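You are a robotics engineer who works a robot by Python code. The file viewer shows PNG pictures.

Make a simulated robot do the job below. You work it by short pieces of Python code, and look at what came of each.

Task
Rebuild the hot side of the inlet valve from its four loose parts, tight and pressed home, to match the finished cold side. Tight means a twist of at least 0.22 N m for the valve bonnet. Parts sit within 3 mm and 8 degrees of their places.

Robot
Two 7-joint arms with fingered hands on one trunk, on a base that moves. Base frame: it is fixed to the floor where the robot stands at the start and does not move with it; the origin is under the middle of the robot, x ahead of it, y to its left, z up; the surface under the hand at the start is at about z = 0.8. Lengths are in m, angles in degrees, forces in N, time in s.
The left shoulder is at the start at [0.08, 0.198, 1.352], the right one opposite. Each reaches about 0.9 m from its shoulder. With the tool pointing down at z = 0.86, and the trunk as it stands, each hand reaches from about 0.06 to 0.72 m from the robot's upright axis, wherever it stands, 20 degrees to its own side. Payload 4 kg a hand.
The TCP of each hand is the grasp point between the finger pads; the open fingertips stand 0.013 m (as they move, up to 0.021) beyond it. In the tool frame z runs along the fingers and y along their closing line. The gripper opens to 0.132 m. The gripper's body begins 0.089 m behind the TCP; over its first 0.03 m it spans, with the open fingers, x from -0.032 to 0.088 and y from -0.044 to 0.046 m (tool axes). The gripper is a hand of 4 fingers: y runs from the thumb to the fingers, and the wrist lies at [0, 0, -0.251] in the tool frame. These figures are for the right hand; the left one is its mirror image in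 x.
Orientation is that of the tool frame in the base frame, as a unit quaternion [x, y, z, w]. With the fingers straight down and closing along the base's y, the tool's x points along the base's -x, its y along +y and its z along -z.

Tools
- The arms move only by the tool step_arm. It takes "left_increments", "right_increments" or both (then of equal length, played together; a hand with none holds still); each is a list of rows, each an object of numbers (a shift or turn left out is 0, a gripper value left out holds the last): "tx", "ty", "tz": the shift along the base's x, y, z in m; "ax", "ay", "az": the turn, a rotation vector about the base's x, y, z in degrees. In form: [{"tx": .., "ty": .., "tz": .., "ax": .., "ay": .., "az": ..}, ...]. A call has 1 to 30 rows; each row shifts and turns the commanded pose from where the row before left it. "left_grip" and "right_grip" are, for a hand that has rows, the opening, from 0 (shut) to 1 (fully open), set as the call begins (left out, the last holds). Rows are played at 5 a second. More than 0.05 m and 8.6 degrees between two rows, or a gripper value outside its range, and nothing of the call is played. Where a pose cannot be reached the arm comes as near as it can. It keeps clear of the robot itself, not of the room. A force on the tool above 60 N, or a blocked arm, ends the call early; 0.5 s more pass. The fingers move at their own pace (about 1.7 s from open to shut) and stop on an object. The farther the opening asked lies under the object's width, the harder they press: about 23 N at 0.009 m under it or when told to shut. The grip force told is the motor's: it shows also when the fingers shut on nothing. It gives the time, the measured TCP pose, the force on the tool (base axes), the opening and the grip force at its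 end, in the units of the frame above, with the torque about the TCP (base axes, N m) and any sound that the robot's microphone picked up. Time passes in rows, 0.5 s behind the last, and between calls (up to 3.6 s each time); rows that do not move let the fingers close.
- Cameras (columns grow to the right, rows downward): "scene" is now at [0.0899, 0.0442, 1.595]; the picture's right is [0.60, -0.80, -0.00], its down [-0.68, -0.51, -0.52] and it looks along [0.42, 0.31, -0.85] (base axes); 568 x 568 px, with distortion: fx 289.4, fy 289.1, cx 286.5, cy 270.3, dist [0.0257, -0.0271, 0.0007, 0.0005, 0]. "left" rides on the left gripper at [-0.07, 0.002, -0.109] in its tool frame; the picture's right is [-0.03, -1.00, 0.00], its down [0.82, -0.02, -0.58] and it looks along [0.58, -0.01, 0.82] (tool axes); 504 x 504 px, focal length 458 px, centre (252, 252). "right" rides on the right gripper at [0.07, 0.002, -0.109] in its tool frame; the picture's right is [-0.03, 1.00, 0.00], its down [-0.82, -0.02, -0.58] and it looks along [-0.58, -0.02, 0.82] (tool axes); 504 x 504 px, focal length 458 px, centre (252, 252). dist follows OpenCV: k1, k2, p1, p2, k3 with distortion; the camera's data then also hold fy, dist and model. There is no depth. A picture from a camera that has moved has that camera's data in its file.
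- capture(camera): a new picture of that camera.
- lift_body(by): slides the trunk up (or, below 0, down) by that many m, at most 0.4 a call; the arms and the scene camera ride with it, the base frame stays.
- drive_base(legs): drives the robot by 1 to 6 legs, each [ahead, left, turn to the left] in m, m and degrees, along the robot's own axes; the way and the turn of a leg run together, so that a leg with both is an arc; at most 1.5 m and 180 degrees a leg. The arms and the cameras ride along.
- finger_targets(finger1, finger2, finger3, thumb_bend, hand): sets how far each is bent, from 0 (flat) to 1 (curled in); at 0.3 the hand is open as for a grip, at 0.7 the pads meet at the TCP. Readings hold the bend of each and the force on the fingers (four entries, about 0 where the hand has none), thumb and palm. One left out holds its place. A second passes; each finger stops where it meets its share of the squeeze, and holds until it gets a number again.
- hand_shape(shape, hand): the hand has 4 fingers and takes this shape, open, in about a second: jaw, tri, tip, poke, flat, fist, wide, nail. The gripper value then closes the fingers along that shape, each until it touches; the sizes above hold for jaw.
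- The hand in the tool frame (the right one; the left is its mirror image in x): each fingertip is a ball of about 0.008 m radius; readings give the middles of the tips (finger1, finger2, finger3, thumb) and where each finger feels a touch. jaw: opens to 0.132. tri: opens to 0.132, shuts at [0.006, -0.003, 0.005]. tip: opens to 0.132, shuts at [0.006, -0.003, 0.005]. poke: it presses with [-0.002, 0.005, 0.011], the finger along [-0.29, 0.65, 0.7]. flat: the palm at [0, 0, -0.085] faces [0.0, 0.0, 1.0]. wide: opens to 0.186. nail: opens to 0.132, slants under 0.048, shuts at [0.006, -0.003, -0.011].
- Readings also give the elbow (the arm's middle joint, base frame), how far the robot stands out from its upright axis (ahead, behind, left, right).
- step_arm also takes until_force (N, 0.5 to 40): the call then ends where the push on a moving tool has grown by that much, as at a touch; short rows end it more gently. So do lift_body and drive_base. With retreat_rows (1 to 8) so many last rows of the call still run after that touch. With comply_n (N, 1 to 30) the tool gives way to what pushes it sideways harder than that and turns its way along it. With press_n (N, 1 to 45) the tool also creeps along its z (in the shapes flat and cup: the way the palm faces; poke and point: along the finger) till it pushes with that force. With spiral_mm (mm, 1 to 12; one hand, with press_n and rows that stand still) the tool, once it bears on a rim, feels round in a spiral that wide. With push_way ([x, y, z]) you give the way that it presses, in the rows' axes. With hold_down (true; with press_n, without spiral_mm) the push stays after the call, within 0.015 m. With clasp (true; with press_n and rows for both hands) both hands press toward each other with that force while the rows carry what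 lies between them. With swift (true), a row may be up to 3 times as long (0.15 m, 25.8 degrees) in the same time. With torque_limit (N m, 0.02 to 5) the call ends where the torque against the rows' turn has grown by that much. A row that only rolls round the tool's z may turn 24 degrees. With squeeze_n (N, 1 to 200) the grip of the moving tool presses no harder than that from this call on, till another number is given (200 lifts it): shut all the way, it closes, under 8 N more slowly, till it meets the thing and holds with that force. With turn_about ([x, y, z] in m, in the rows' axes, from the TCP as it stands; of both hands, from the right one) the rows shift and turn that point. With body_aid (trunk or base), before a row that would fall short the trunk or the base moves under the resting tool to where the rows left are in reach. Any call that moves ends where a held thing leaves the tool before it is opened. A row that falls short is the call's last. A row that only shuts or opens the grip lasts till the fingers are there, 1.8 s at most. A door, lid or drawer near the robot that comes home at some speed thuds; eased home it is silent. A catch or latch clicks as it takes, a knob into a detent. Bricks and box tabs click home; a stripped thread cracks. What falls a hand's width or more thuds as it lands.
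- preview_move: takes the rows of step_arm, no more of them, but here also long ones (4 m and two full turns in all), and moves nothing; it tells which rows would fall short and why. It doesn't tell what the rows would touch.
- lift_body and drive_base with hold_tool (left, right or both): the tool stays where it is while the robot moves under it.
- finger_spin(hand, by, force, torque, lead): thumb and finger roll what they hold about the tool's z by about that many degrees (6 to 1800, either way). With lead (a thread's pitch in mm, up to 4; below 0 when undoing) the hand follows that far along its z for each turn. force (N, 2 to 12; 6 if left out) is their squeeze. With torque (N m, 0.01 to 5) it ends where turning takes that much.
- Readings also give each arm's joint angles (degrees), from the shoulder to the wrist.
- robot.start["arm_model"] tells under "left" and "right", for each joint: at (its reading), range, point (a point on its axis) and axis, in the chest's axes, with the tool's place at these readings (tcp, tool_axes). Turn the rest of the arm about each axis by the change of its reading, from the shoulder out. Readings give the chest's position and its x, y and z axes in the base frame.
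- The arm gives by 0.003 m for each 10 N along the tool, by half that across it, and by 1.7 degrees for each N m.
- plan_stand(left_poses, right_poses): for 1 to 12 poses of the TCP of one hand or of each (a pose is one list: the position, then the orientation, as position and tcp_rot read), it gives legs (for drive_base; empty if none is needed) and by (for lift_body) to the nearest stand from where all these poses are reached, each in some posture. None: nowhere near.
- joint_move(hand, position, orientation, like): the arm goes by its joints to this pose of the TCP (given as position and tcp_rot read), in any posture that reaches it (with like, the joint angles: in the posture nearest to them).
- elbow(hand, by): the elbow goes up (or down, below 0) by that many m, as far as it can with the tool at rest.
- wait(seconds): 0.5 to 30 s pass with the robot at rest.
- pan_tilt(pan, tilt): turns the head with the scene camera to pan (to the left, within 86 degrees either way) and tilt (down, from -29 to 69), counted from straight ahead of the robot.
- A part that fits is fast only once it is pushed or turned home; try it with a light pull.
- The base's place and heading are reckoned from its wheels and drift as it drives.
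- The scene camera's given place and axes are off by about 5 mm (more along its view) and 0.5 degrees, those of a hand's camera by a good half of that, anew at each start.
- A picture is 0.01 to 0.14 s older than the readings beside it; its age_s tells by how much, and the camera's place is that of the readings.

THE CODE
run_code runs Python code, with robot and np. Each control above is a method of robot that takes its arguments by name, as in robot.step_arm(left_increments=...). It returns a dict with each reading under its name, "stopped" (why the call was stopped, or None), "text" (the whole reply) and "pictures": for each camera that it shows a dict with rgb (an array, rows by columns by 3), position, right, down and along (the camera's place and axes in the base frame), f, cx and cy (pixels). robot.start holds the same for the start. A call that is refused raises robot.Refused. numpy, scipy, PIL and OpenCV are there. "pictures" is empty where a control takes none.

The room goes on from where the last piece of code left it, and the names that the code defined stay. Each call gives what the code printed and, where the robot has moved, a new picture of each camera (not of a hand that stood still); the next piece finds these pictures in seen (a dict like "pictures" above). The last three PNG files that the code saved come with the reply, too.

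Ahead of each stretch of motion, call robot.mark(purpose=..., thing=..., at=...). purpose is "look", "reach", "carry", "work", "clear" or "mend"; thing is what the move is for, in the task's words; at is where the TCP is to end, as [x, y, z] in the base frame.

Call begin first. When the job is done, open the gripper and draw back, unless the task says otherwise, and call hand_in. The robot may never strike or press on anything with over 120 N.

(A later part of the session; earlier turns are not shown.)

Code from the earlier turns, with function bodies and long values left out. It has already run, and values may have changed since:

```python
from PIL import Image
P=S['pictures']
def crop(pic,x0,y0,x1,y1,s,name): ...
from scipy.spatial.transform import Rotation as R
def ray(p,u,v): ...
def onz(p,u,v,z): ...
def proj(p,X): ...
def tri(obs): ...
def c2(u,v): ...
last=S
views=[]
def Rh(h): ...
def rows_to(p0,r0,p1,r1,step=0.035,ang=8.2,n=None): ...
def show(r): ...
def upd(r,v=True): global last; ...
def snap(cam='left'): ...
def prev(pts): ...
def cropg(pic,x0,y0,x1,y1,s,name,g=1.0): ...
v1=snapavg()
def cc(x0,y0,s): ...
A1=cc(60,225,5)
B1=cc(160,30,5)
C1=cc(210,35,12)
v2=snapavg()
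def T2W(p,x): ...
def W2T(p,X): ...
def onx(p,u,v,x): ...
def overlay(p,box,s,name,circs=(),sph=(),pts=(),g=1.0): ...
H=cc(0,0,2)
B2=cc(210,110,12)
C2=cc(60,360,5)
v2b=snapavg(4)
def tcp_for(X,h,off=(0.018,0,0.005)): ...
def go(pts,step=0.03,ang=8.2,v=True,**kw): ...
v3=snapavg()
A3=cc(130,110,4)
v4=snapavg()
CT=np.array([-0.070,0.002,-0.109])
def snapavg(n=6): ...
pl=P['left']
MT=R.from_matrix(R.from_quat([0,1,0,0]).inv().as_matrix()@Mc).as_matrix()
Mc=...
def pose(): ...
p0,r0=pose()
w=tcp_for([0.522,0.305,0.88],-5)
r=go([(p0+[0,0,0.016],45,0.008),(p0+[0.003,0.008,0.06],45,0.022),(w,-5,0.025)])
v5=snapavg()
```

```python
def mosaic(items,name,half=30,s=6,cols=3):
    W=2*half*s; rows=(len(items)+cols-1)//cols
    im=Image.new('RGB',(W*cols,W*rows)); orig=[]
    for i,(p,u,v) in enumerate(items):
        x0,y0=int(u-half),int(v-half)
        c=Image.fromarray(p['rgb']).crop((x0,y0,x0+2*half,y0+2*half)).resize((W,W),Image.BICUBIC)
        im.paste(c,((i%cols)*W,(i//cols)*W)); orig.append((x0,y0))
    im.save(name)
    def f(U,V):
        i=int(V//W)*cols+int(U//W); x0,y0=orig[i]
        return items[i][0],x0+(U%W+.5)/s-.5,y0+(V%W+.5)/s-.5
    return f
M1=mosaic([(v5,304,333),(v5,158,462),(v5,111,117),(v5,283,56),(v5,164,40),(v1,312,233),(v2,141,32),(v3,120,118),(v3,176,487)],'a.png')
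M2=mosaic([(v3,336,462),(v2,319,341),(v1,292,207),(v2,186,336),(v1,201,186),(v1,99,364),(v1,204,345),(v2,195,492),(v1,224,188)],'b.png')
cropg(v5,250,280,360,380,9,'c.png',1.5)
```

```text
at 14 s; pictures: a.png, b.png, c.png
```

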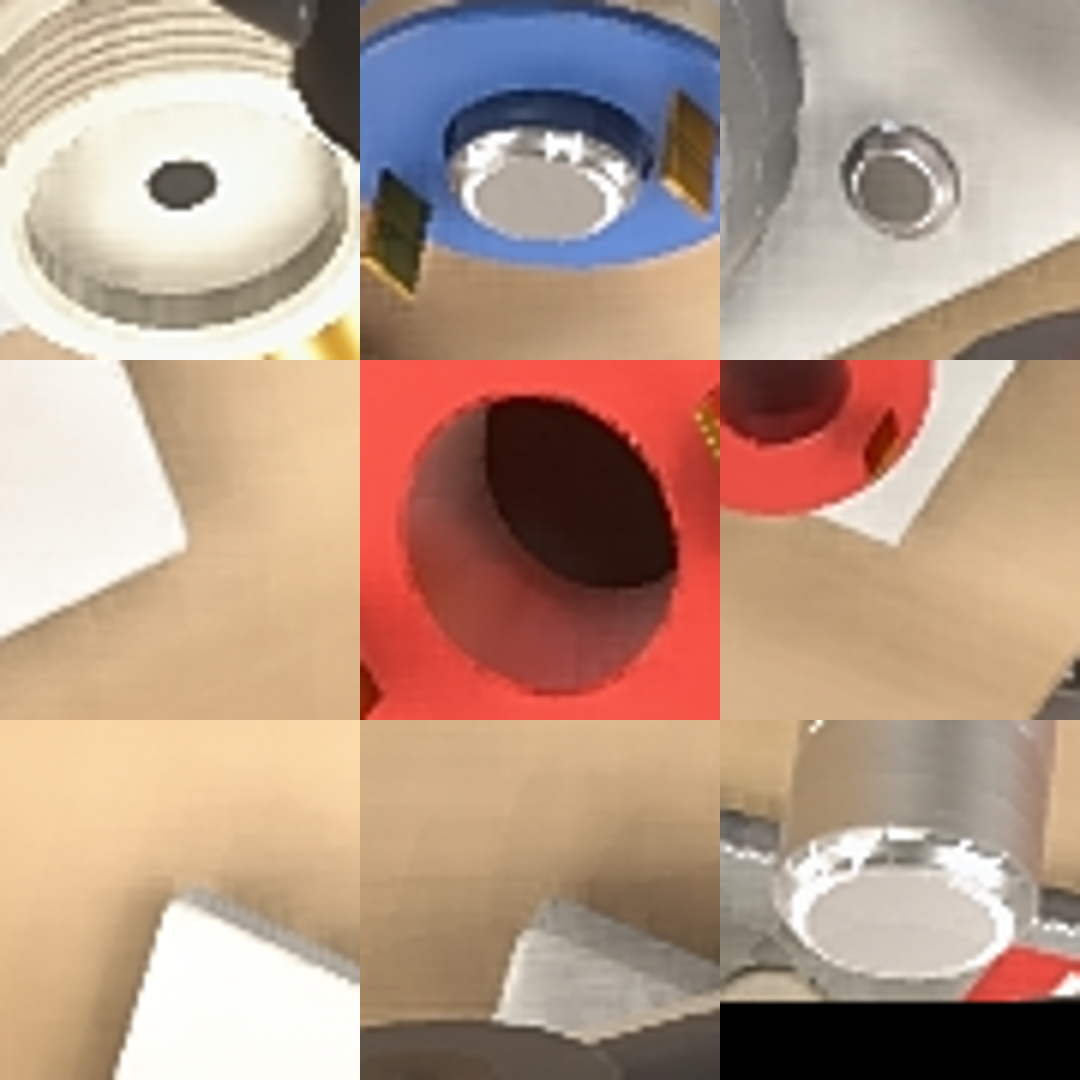

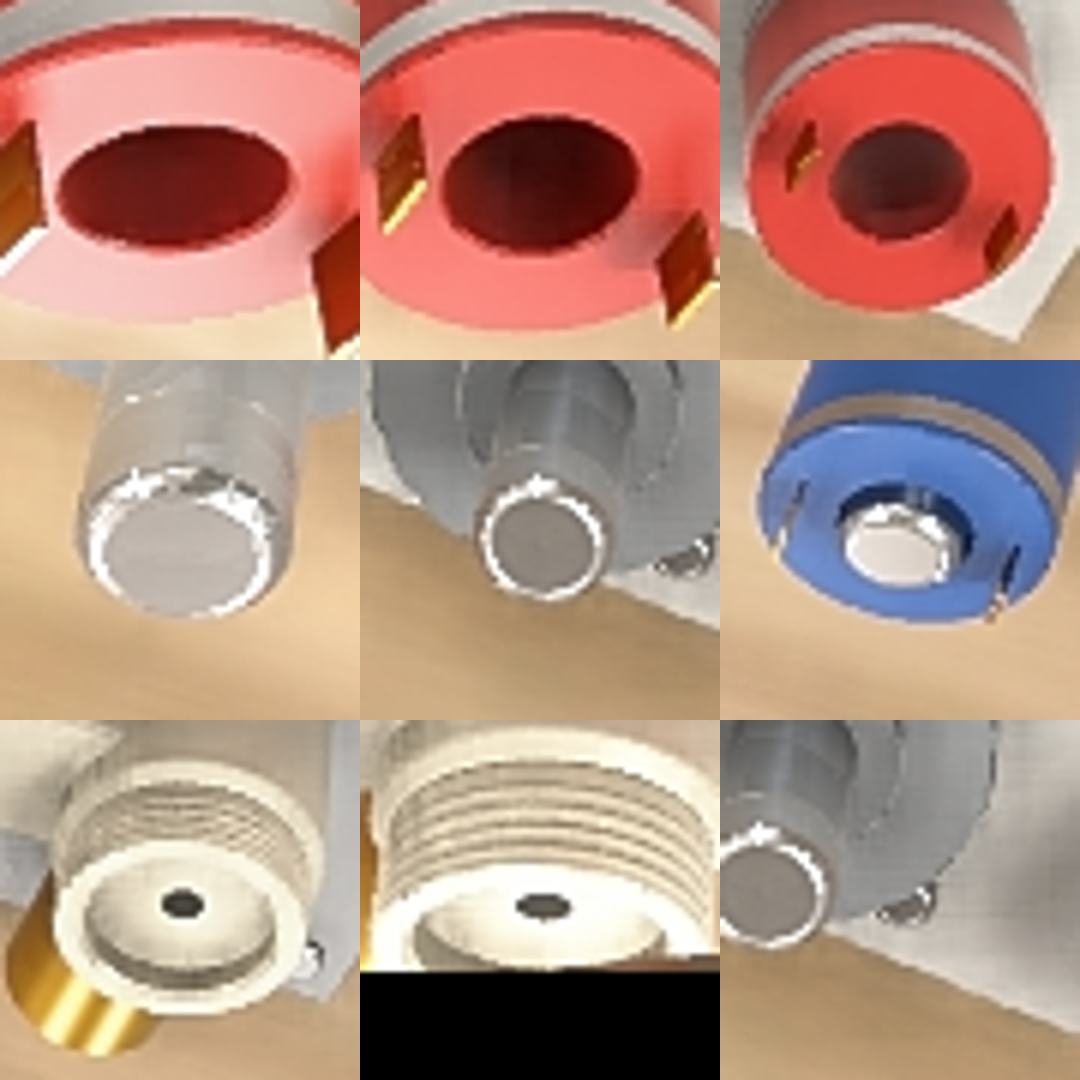

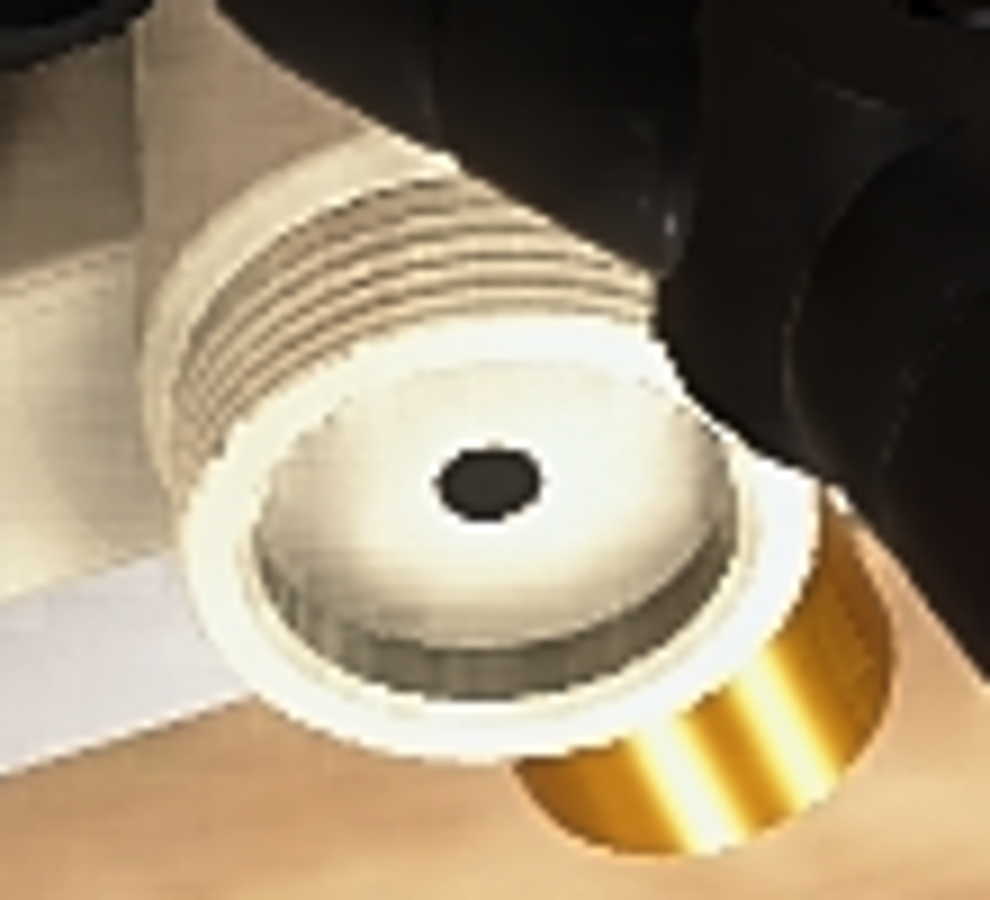

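```python
from scipy.optimize import least_squares
OBS=dict(
 hole=[M1(182,185),M2(182,904),M2(544,906)],
 coldtop=[M1(541,200),M2(896,553)],
 t1=[M1(189,546),M1(896,547)],
 t3=[M1(171,898),M1(526,928)],
 btop=[M1(902,922),M2(180,552),M2(542,545)],
 coil=[M1(540,545),M2(175,189),M2(541,186),M2(899,183)],
 scr=[(v1,*B1(631,161)),(v2,*H(629,287))],
 pl=[(v1,*B1(903,500)),(v2,*H(797,500))],
 hub=[(v1,*C1(390,450)),(v2,*B2(466,637)),(v3,*A3(495,652))],
 s1=[(v1,*A1(990,384)),(v2,*C2(1033,336))],
 pc=[(v1,*A1(1056,353)),(v2,*C2(1120,298))],
)
def camk(p,cal,dv=np.zeros(6)):
    Rt=R.from_rotvec(dv[3:])*R.from_quat(p['q'])
    M=(Rt*R.from_rotvec(cal[3:6])).as_matrix()@MT
    q=dict(p); q.update(position=p['tcp']+dv[:3]+Rt.apply(CT+cal[:3]),right=M[:,0],down=M[:,1],along=M[:,2],tcp=p['tcp']+dv[:3],q=Rt.as_quat())
    return q
def bundle(OBS,extra=None,sp=0.0004,sr=0.0012,spx=0.35):
    global CAL,PT,DV
    vs=[]
    for o in OBS.values():
        for p,_,_ in o:
            if not any(p is q for q in vs): vs.append(p)
    ix=lambda p:[i for i,q in enumerate(vs) if q is p][0]
    names=list(OBS); X0=np.concatenate([tri(OBS[n])[0] for n in names])
    nv=len(vs)
    def f(x):
        cal=x[:6]; dv=x[6:6+6*nv].reshape(-1,6); X=x[6+6*nv:].reshape(-1,3)
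        cs=[camk(p,cal,d) for p,d in zip(vs,dv)]
        res=[cal[:3]/0.002,cal[3:]/0.004,(dv[:,:3]/sp).ravel(),(dv[:,3:]/sr).ravel()]
        for n,Xi in zip(names,X):
            for p,u,v in OBS[n]: res.append((proj(cs[ix(p)],Xi)-[u,v])/spx)
        if extra: res.append(np.atleast_1d(extra(dict(zip(names,X)),cal)))
        return np.concatenate(res)
    s=least_squares(f,np.concatenate([np.zeros(6+6*nv),X0]),x_scale=0.001)
    sd=np.sqrt(np.diag(np.linalg.inv(s.jac.T@s.jac)))
    CAL=s.x[:6]; PT=dict(zip(names,s.x[6+6*nv:].reshape(-1,3))); DV={id(p):d for p,d in zip(vs,s.x[6:6+6*nv].reshape(-1,6))}
    print('cost',2*s.cost,'dof',len(s.fun)-len(s.x)); print('cal',CAL,'sd',sd[:6])
    for i,n in enumerate(names): print(n,PT[n],sd[6+6*nv+3*i:6+6*nv+3*i+3])
    for p in vs: print(DV[id(p)])
def K(p): return camk(p,CAL,DV.get(id(p),np.zeros(6)))
bundle(OBS)
bundle(OBS,lambda X,c:[(X['t1'][2]-X['t3'][2])/0.0003,(X['t3'][2]-0.806)/0.0015])
```

```text
cost 11.437179251047315 dof 21
cal [-0.0009 -0.0007  0.     -0.0005  0.0026  0.    ] sd [0.001  0.001  0.002  0.0025 0.0026 0.0037]
hole [0.5961 0.328  0.8361] [0.0009 0.0009 0.0022]
coldtop [0.6224 0.2589 0.8853] [0.0008 0.0008 0.0022]
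t1 [0.4753 0.3233 0.8027] [0.0009 0.001  0.0024]
t3 [0.4258 0.1416 0.8021] [0.001  0.0008 0.0027]
btop [0.4826 0.2226 0.8558] [0.0008 0.0007 0.0021]
coil [0.4615 0.2817 0.8307] [0.0008 0.0009 0.0021]
scr [0.4069 0.2159 0.8041] [0.0009 0.0011 0.0028]
pl [0.4053 0.2601 0.8343] [0.0009 0.0011 0.0023]
hub [0.4284 0.2003 0.8145] [0.0008 0.0009 0.0023]
s1 [0.5522 0.3456 0.8023] [0.0013 0.0013 0.0025]
pc [0.5405 0.3496 0.8002] [0.0012 0.0014 0.0025]
[ 0.      0.0001 -0.0005  0.0002  0.0005  0.0002]
[-0.0001  0.0001 -0.      0.0002 -0.0001 -0.0003]
[ 0.0001 -0.0003  0.0004  0.0003 -0.0005 -0.0005]
[ 0.      0.0001  0.     -0.0001 -0.      0.0007]
cost 13.153971839101269 dof 23
cal [-0.0006 -0.0005 -0.0018 -0.0005  0.0025  0.0001] sd [0.001  0.001  0.0014 0.0025 0.0022 0.0037]
hole [0.5961 0.3277 0.8382] [0.0009 0.0009 0.0014]
coldtop [0.6223 0.2587 0.8873] [0.0008 0.0007 0.0014]
t1 [0.4754 0.323  0.8049] [0.0009 0.0009 0.0013]
t3 [0.4258 0.1416 0.805 ] [0.0008 0.0008 0.0013]
btop [0.4828 0.2225 0.8579] [0.0008 0.0007 0.0013]
coil [0.4617 0.2815 0.8328] [0.0008 0.0009 0.0013]
scr [0.4071 0.2157 0.8063] [0.0009 0.0011 0.0022]
pl [0.4056 0.2599 0.8364] [0.0009 0.0011 0.0016]
hub [0.4285 0.2001 0.8168] [0.0008 0.0008 0.0014]
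s1 [0.5523 0.3453 0.8044] [0.0013 0.0013 0.0017]
pc [0.5406 0.3493 0.8023] [0.0012 0.0013 0.0017]
[ 0.      0.     -0.0004  0.0001  0.0005  0.0002]
[-0.0002  0.0001 -0.0001  0.0001 -0.     -0.0003]
[ 0.     -0.0003  0.0005  0.0004 -0.0005 -0.0007]
[ 0.0001  0.0002  0.0001 -0.0001 -0.      0.0008]
at 14 s; pictures: none, as the robot has not moved
```

```python
k4,k5=K(v4),K(v5)
hub4=onz(k4,*A3(483,637),PT['hub'][2]); hubT=W2T(k4,hub4); print(hub4,hubT,k4['tcp'],k5['tcp'])
hw=T2W(k5,hubT)
overlay(k5,(200,200,300,300),9,'a.png',circs=[(hw,0.0067),(hw-[0,0,0.0095],0.0122),(hw-[0,0,0.0115],0.0122),(hw-[0,0,0.0095],0.0067)],g=0.45)
Hh=PT['hole'].copy()
overlay(k5,(250,280,360,380),9,'b.png',circs=[(Hh,0.0128),(Hh+[0,0,0.0035],0.0128),(Hh+[0,0,0.0045],0.0138),(Hh+[0,0,0.0045],0.0165),(Hh+[0,0,-0.007],0.018)],g=1.5)
Ct=PT['coldtop']
overlay(k5,(100,320,240,490),6,'c.png',circs=[(Ct,0.0045),(Ct-[0,0,0.003],0.0152),(Ct-[0,0,0.031],0.0152),(Ct-[0,0,0.036],0.0205),(Ct-[0,0,0.053],0.0205)])
```

```text
[0.4278 0.1993 0.8168] [ 0.0173 -0.0002  0.0038] [0.4157 0.1869 0.8206] [0.5033 0.3075 0.8867]
at 14 s; pictures: a.png, b.png, c.png
```

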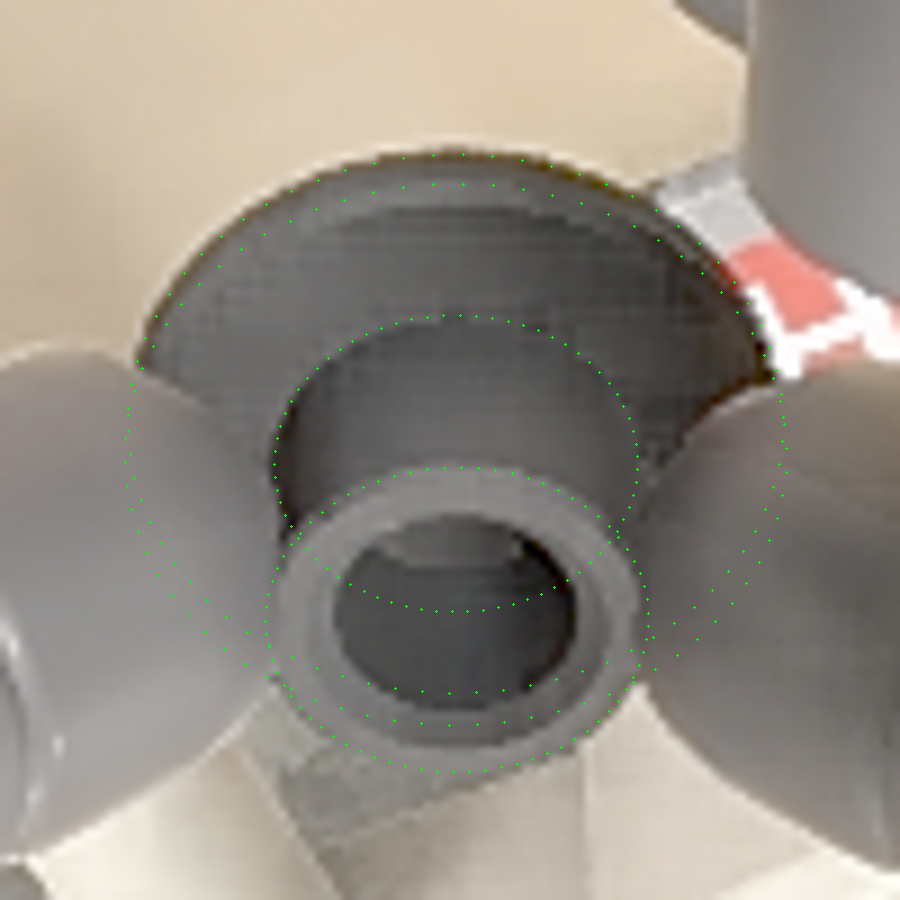

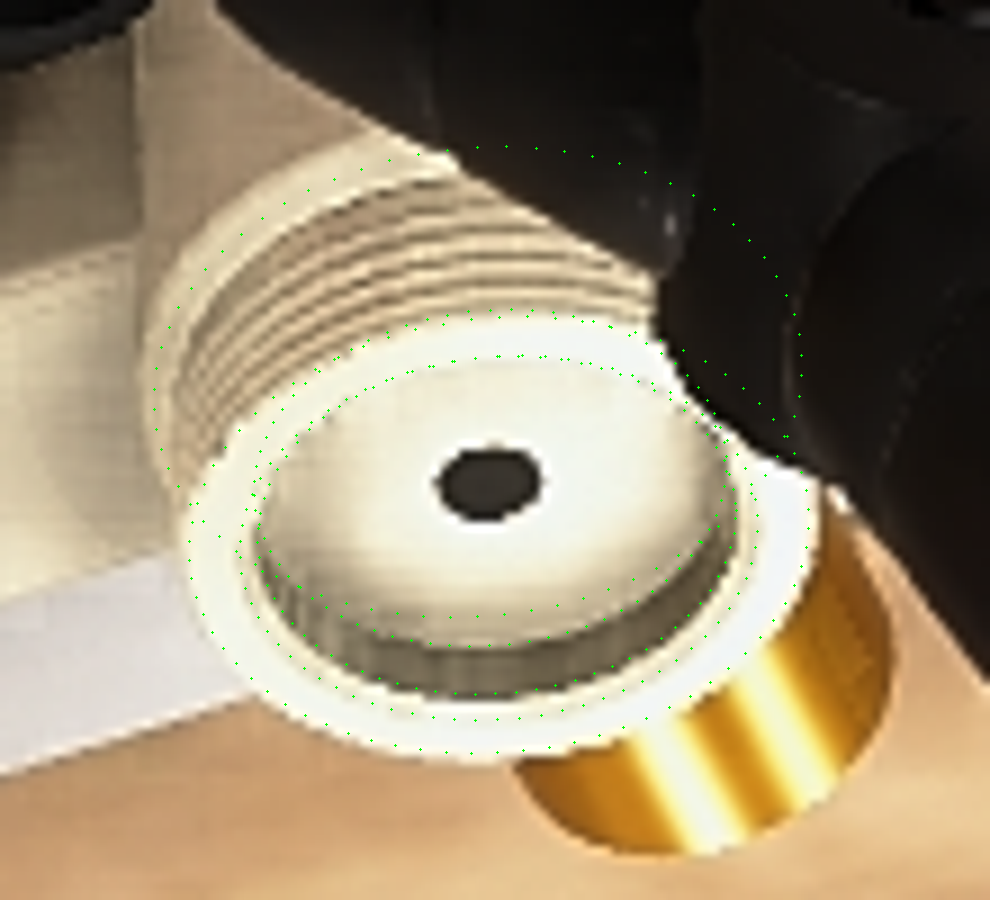

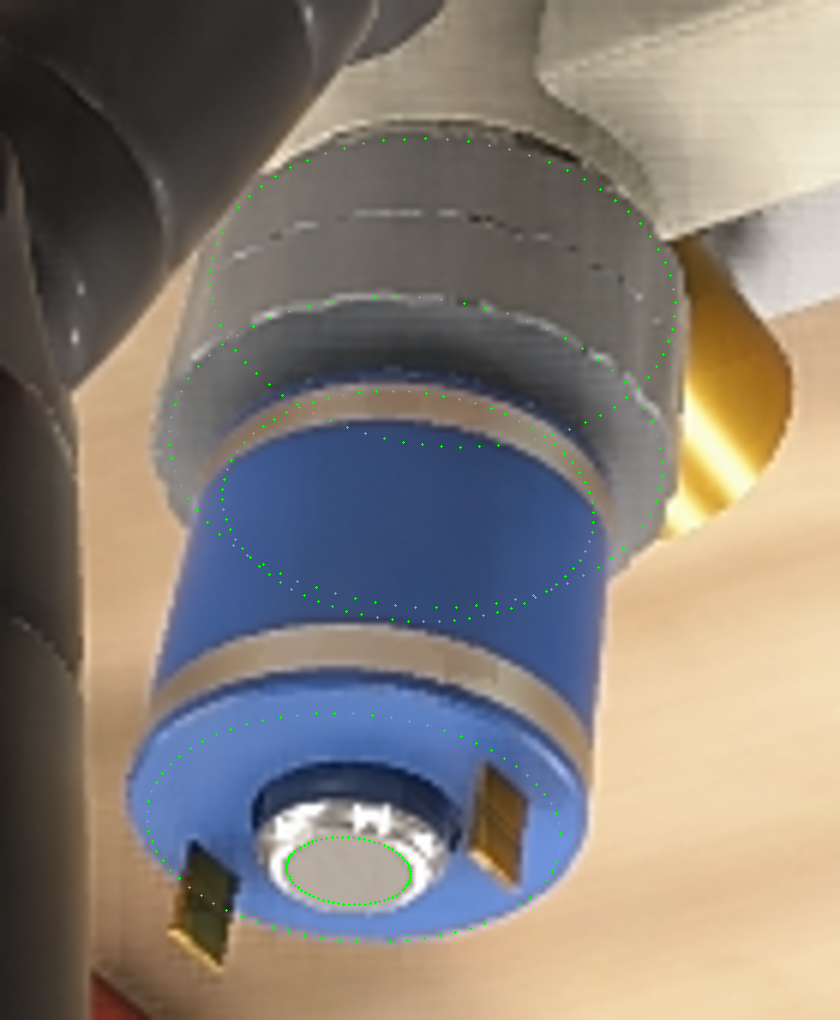

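```python
diaT=hubT+[0,0,0.0115]
g=tcp_for([Hh[0],Hh[1],0.847],-5,diaT); print(g)
robot.mark(purpose="carry",thing="diaphragm",at=g.tolist())
r=go([(g+[-0.012,-0.003,0.012],-5,0.022),(g,-5,0.007)],rest=1)
v6=snapavg(); k6=K(v6); print(k6['tcp'],g,R.from_quat(k6['q']).apply([0,0,1]))
hw=T2W(k6,hubT); print(T2W(k6,diaT))
overlay(k6,(180,165,320,305),7,'a.png',circs=[(hw,0.0067),(hw-[0,0,0.0115],0.0122),(Hh+[0,0,0.0047],0.014),(Hh+[0,0,0.0047],0.017),(Hh+[0,0,-0.0075],0.0187)],g=0.9)
```

```text
[0.5788 0.329  0.8623]
stopped None
t 15.9
left_position [0.5801, 0.3272, 0.8616]
left_tcp_rot [0.999, -0.043, 0.0, 0.0]
left_ft_force [-0.7, 0.2, -0.3]
left_ft_torque [-0.02, 0.04, -0.02]
left_gripper_width 0.0003
left_finger_force 5.0
left_finger forces [0.0, 4.3, 4.3, 0.1, 0.0, 0.1]
left_fingertips [[-0.0179, 0.0083, 0.0046], [0.0175, 0.0144, 0.0051], [0.0178, -0.0141, 0.0048], [-0.0175, -0.004, 0.0056]]
left_joint angles [14.6, 14.8, 46.1, 32.2, 142.5, 113.8, 33.0]
["left joints allow a turn about the tool's z of: [210.0, -140.0]"]
[0.5809 0.3288 0.861 ] [0.5788 0.329  0.8623] [-0.0019 -0.0006 -1.    ]
[0.5982 0.3275 0.8457]
at 16 s; pictures: scene, left, a.png
```

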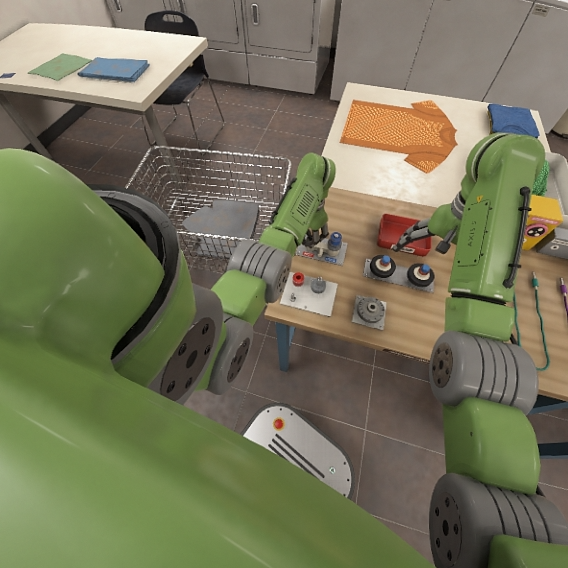

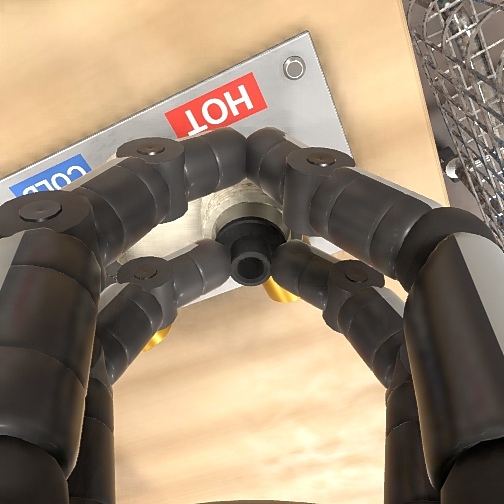

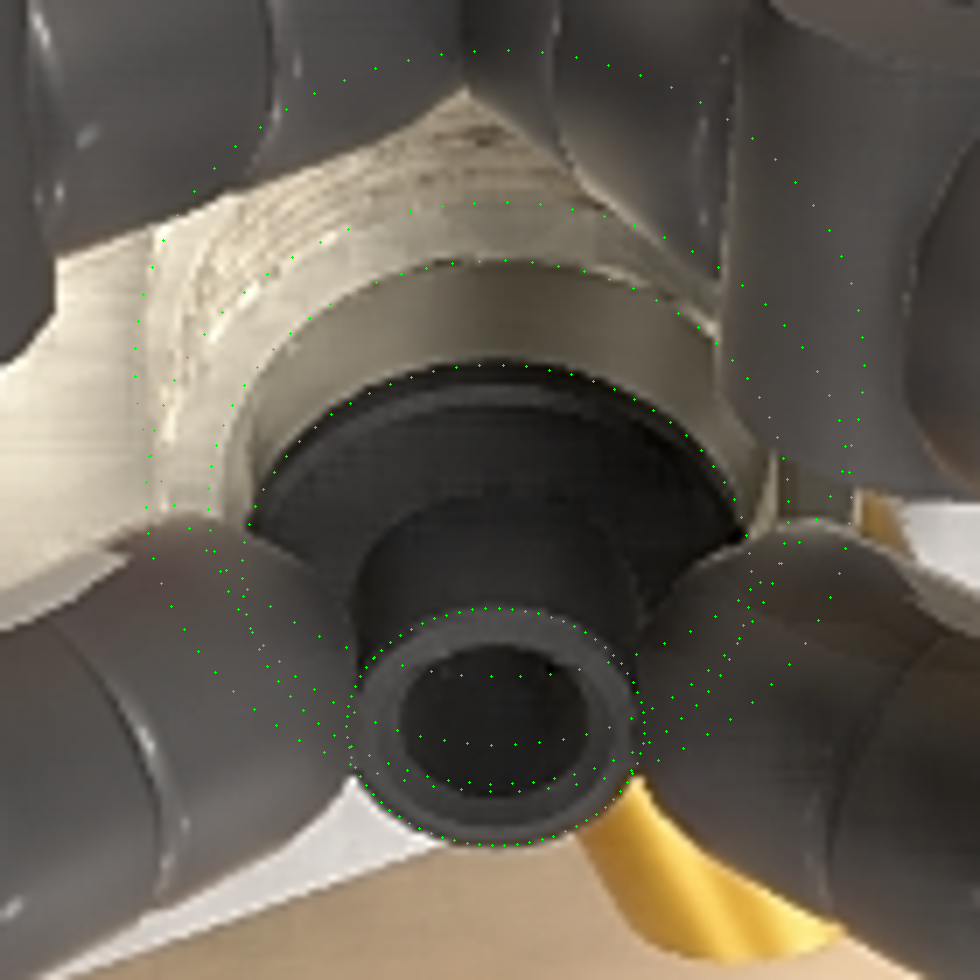

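```python
def touch(): print([l for l in last['text'].split('\n') if 'left_touch' in l or 'left_bend' in l])
robot.mark(purpose="carry",thing="diaphragm",at=[0.5788,0.329,0.855])
r=upd(robot.step_arm(left_increments=[dict(tx=-0.0021,ty=0.0003,tz=-0.0007)]+[dict(tz=-0.001)]*7,until_force=2.5)); touch()
v7=snapavg(); k7=K(v7); print(k7['tcp'])
hw=T2W(k7,hubT); print(T2W(k7,diaT))
overlay(k7,(180,165,320,305),7,'a.png',circs=[(hw,0.0067),(hw-[0,0,0.0115],0.0122),(Hh+[0,0,0.0047],0.014),(Hh+[0,0,0.0047],0.017)],g=0.8)
```

```text
stopped stopped in row 7 (left hand): the force on the tool changed by as much as was asked; the commanded pose now lies on the row's line, as far along as the tool got
t 17.7
left_position [0.5778, 0.3281, 0.858]
left_tcp_rot [0.999, -0.041, -0.001, 0.003]
left_ft_force [0.1, 0.1, 1.1]
left_ft_torque [0.01, -0.01, 0.02]
left_gripper_width 0.0003
left_finger_force 4.9
left_finger forces [0.0, 4.8, 5.2, 0.1, 0.1, 0.1]
left_fingertips [[-0.0179, 0.0083, 0.0046], [0.018, 0.0129, 0.0049], [0.0178, -0.0141, 0.0048], [-0.0175, -0.004, 0.0056]]
left_joint angles [14.8, 14.2, 46.5, 31.6, 143.3, 112.5, 33.8]
["left joints allow a turn about the tool's z of: [210.0, -140.0]", "stopped in row 7 (left hand): the force on the tool changed by as much as was asked; the commanded pose now lies on the row's line, as far along as the tool got"]
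['left_bend: [0.7, 0.67, 0.66, 0.7]', 'left_touch: [-, [0.0182, 0.0107, 0.013], [0.0189, -0.0118, 0.0125], -]']
[0.5789 0.3298 0.8578]
[0.5962 0.3286 0.8425]
at 18 s; pictures: scene, left, a.png
```

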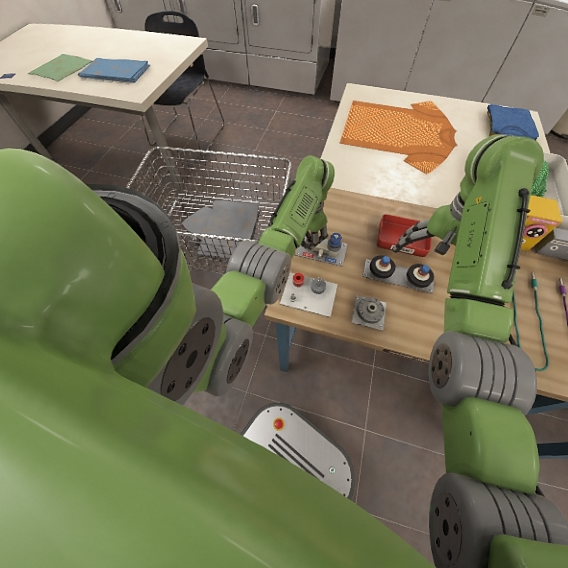

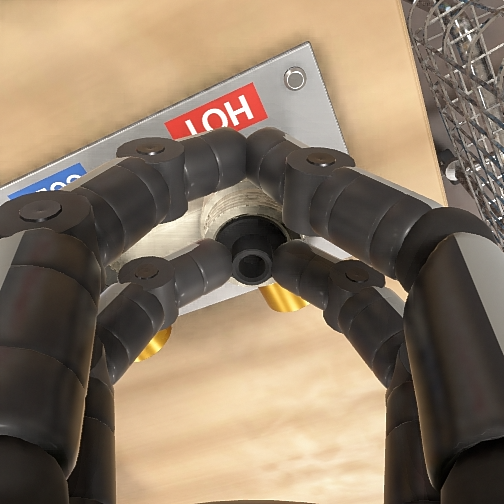

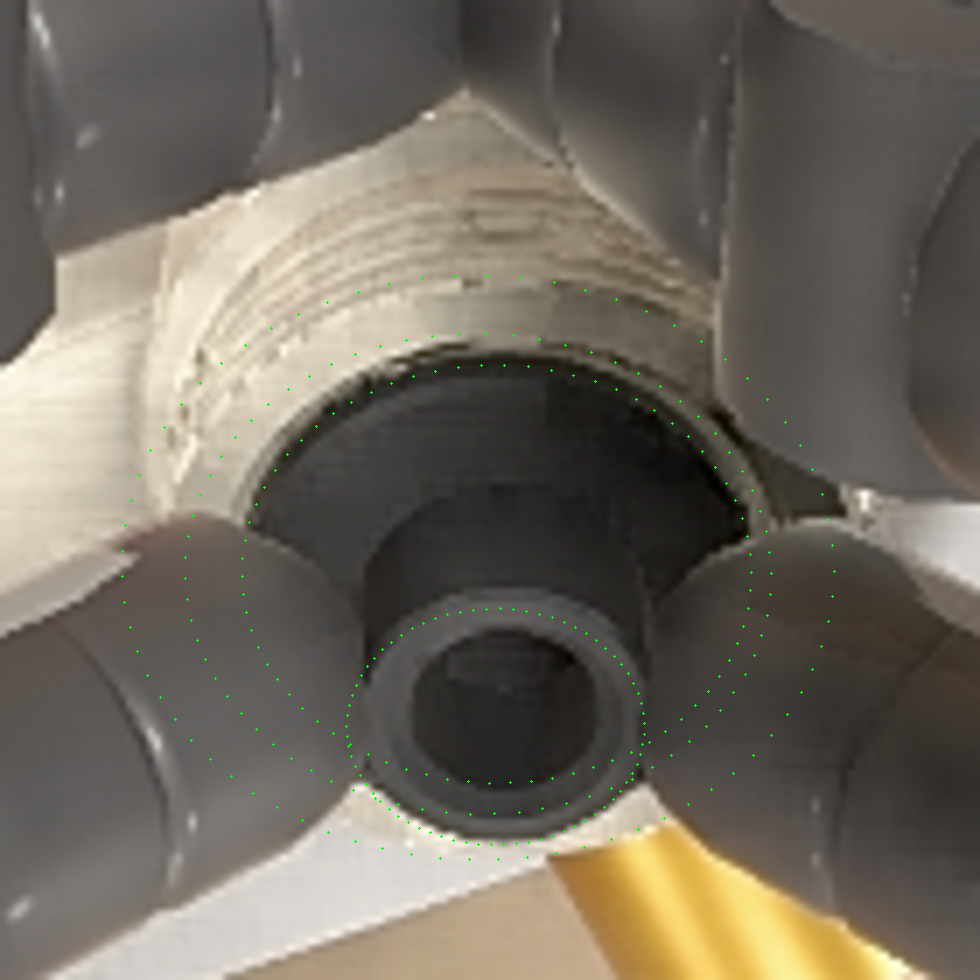

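```python
robot.mark(purpose="clear",thing="diaphragm",at=[0.56,0.326,0.883])
r=upd(robot.step_arm(left_increments=[dict(tz=0.0003),{},{},{},dict(tz=0.006),dict(tz=0.010,tx=-0.002),dict(tz=0.009,tx=-0.016,ty=-0.003)],left_grip=0.2)); touch()
v8=snapavg(); k8=K(v8); print(k8['tcp'])
hw=Hh+[0,0,0.0115]
overlay(k8,(180,165,340,325),6,'a.png',circs=[(hw,0.0067),(Hh+[0,0,0.0047],0.014),(Hh+[0,0,0.0047],0.017)],g=0.8)
```

```text
stopped None
t 20.3
left_position [0.5611, 0.3267, 0.8811]
left_tcp_rot [0.999, -0.041, -0.001, 0.003]
left_ft_force [0.4, 0.1, -0.3]
left_ft_torque [0.01, -0.02, -0.03]
left_gripper_width 0.0252
left_finger_force 0.1
left_finger forces [0.1, 0.1, 0.0, 0.1, 0.0, 0.1]
left_fingertips [[-0.0181, 0.0205, 0.0054], [0.0189, 0.0207, 0.0055], [0.0179, -0.0223, 0.0042], [-0.0172, -0.0215, 0.0057]]
left_joint angles [15.0, 7.6, 54.5, 34.6, 139.8, 119.1, 30.0]
["left joints allow a turn about the tool's z of: [210.0, -150.0]"]
['left_bend: [0.62, 0.62, 0.62, 0.63]']
[0.5606 0.3257 0.8823]
at 20 s; pictures: scene, left, a.png
```

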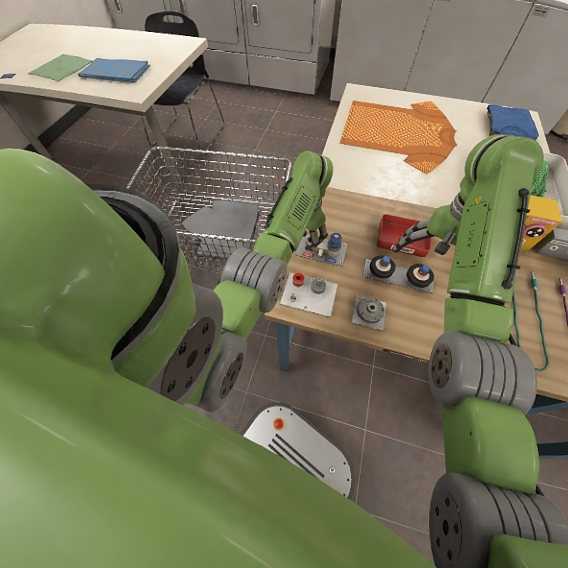

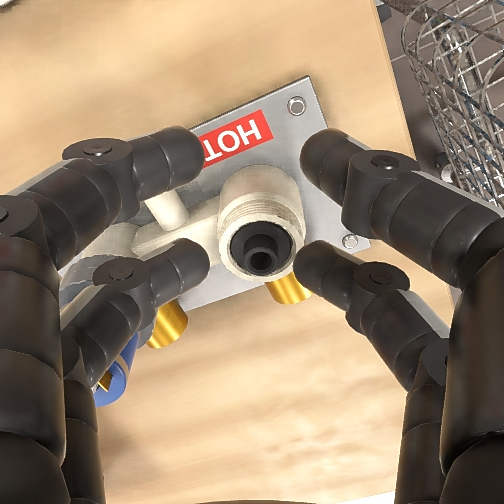

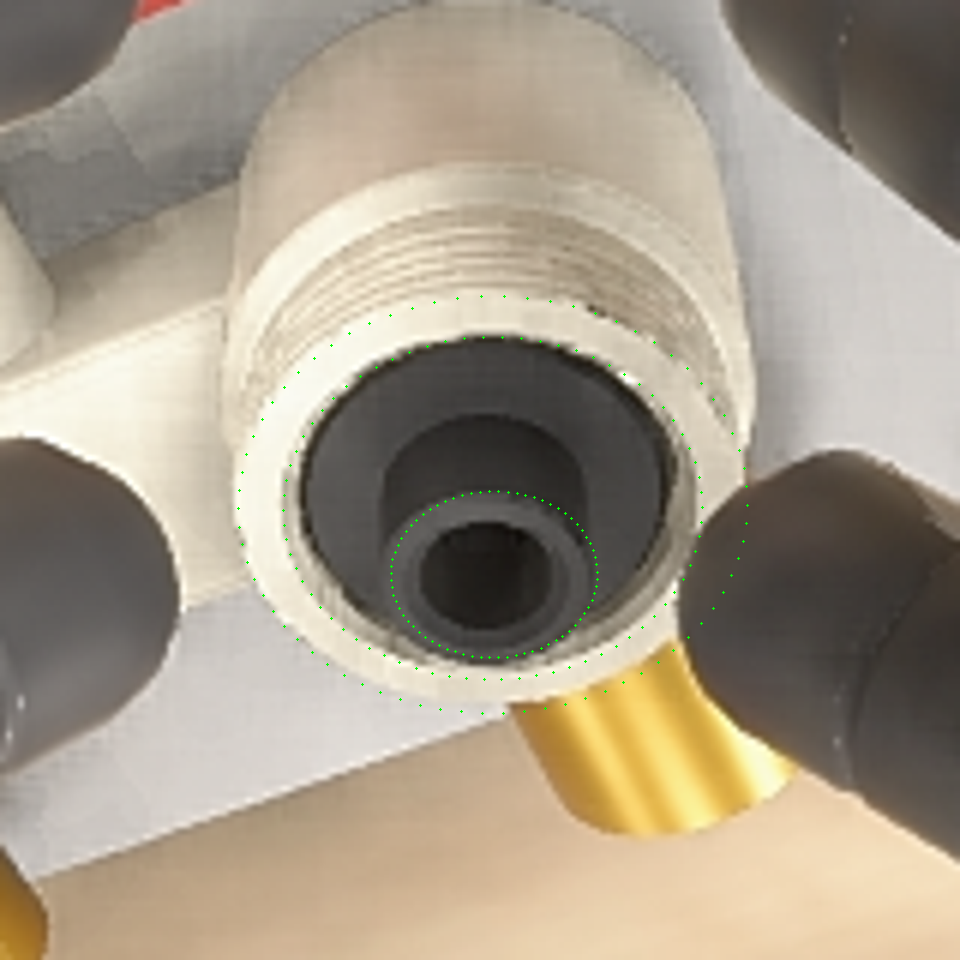

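```python
A8=cc(180,165,6)
PL=PT['pl']
g=tcp_for([PL[0],PL[1],0.854],-5); print(g)
robot.mark(purpose="reach",thing="plunger",at=g.tolist())
r=go([(g+[0.03,0.012,0.022],-5,0.035),(g+[0.004,0.001,0.008],-5,0.02),(g,-5,0.01)],left_grip=0.16,rest=1)
v9=snapavg(); k9=K(v9); print(k9['tcp'],g)
overlay(k9,(180,150,320,290),7,'a.png',circs=[(PL,0.0035),([PL[0],PL[1],0.814],0.008),([PL[0],PL[1],0.805],0.008)],sph=[(T2W(k9,t),0.008) for t in k9['tips']],g=1)
```

```text
[0.3876 0.2615 0.859 ]
stopped None
t 22.8
left_position [0.3869, 0.2616, 0.859]
left_tcp_rot [0.999, -0.042, -0.002, 0.002]
left_ft_force [-0.1, -0.3, 0.4]
left_ft_torque [0.02, 0.02, 0.02]
left_gripper_width 0.022
left_finger_force 0.0
left_finger forces [0.1, 0.0, 0.0, 0.1, 0.0, 0.0]
left_fingertips [[-0.0177, 0.0179, 0.0047], [0.0186, 0.0191, 0.0053], [0.0181, -0.0191, 0.0055], [-0.0182, -0.0194, 0.0043]]
left_joint angles [11.8, -39.8, 69.0, 72.6, 134.7, 127.5, 28.2]
["left joints allow a turn about the tool's z of: [20.0, -160.0]"]
[0.3877 0.2618 0.8593] [0.3876 0.2615 0.859 ]
at 23 s; pictures: scene, left, a.png
```

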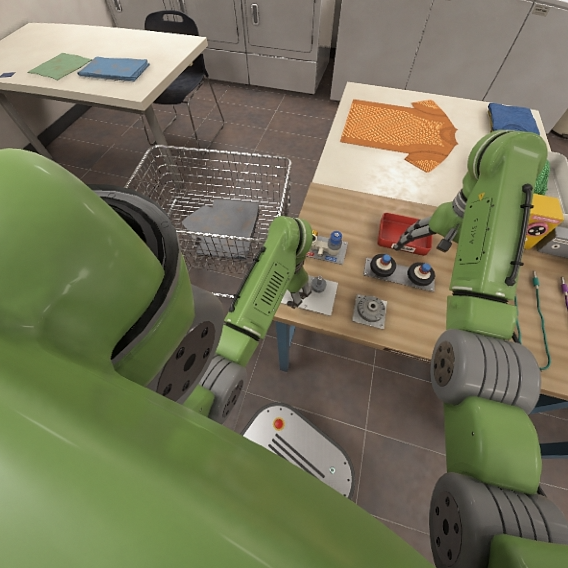

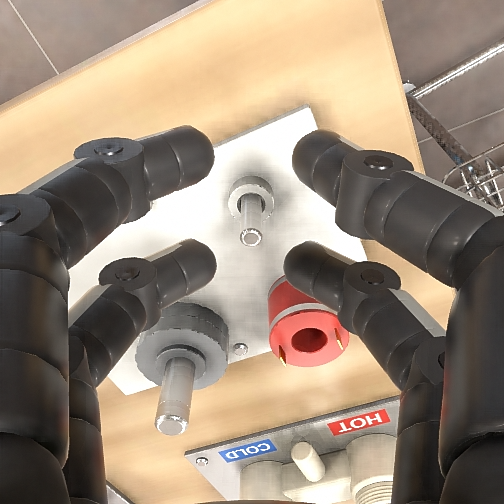

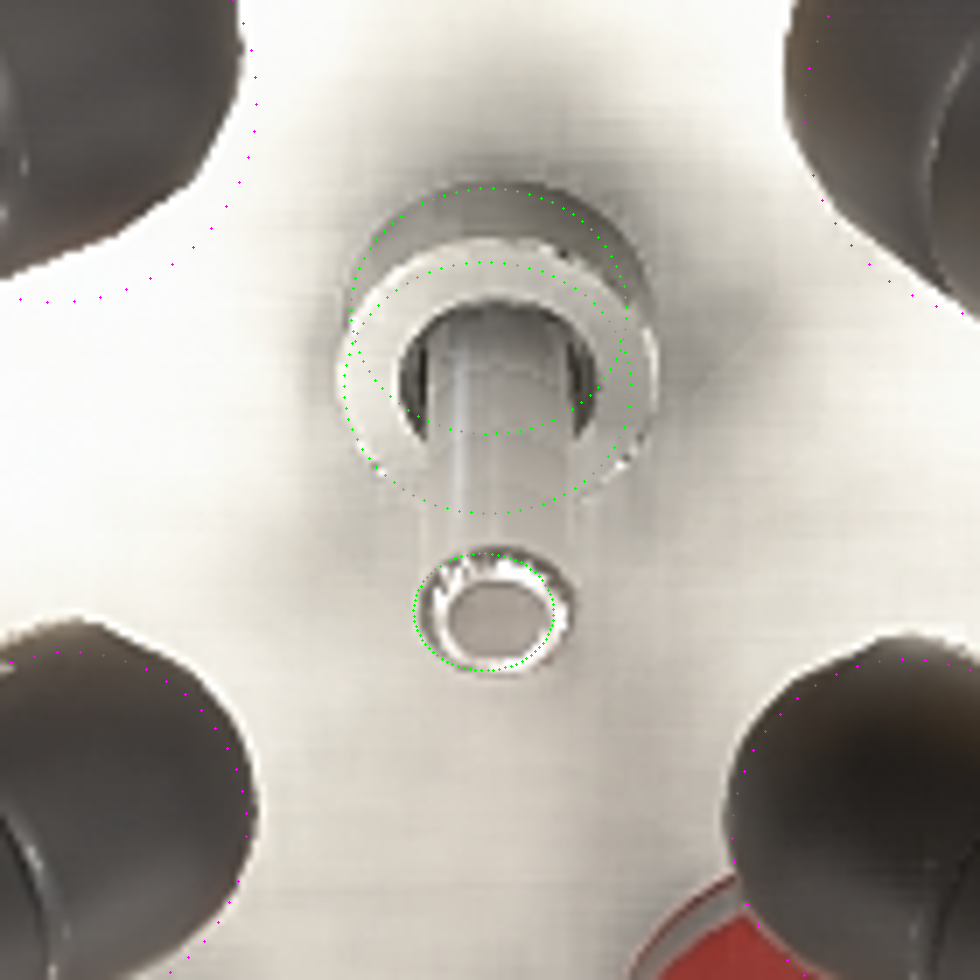

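```python
M3=mosaic([(v9,171,426),(v9,309,338),(v9,240,349),(v9,202,461),(v8,296,106),(v7,294,78),(v8,308,78),(v8,350,241),(v9,186,453)],'a.png',half=20,s=9)
M4=mosaic([(v1,98,244),(v1,258,301),(v2,266,426),(v1,91,229),(v1,271,295),(v2,283,419),(v6,294,68),(v6,305,34),(v7,305,45)],'b.png',half=20,s=9)
```

```text
at 23 s; pictures: a.png, b.png
```

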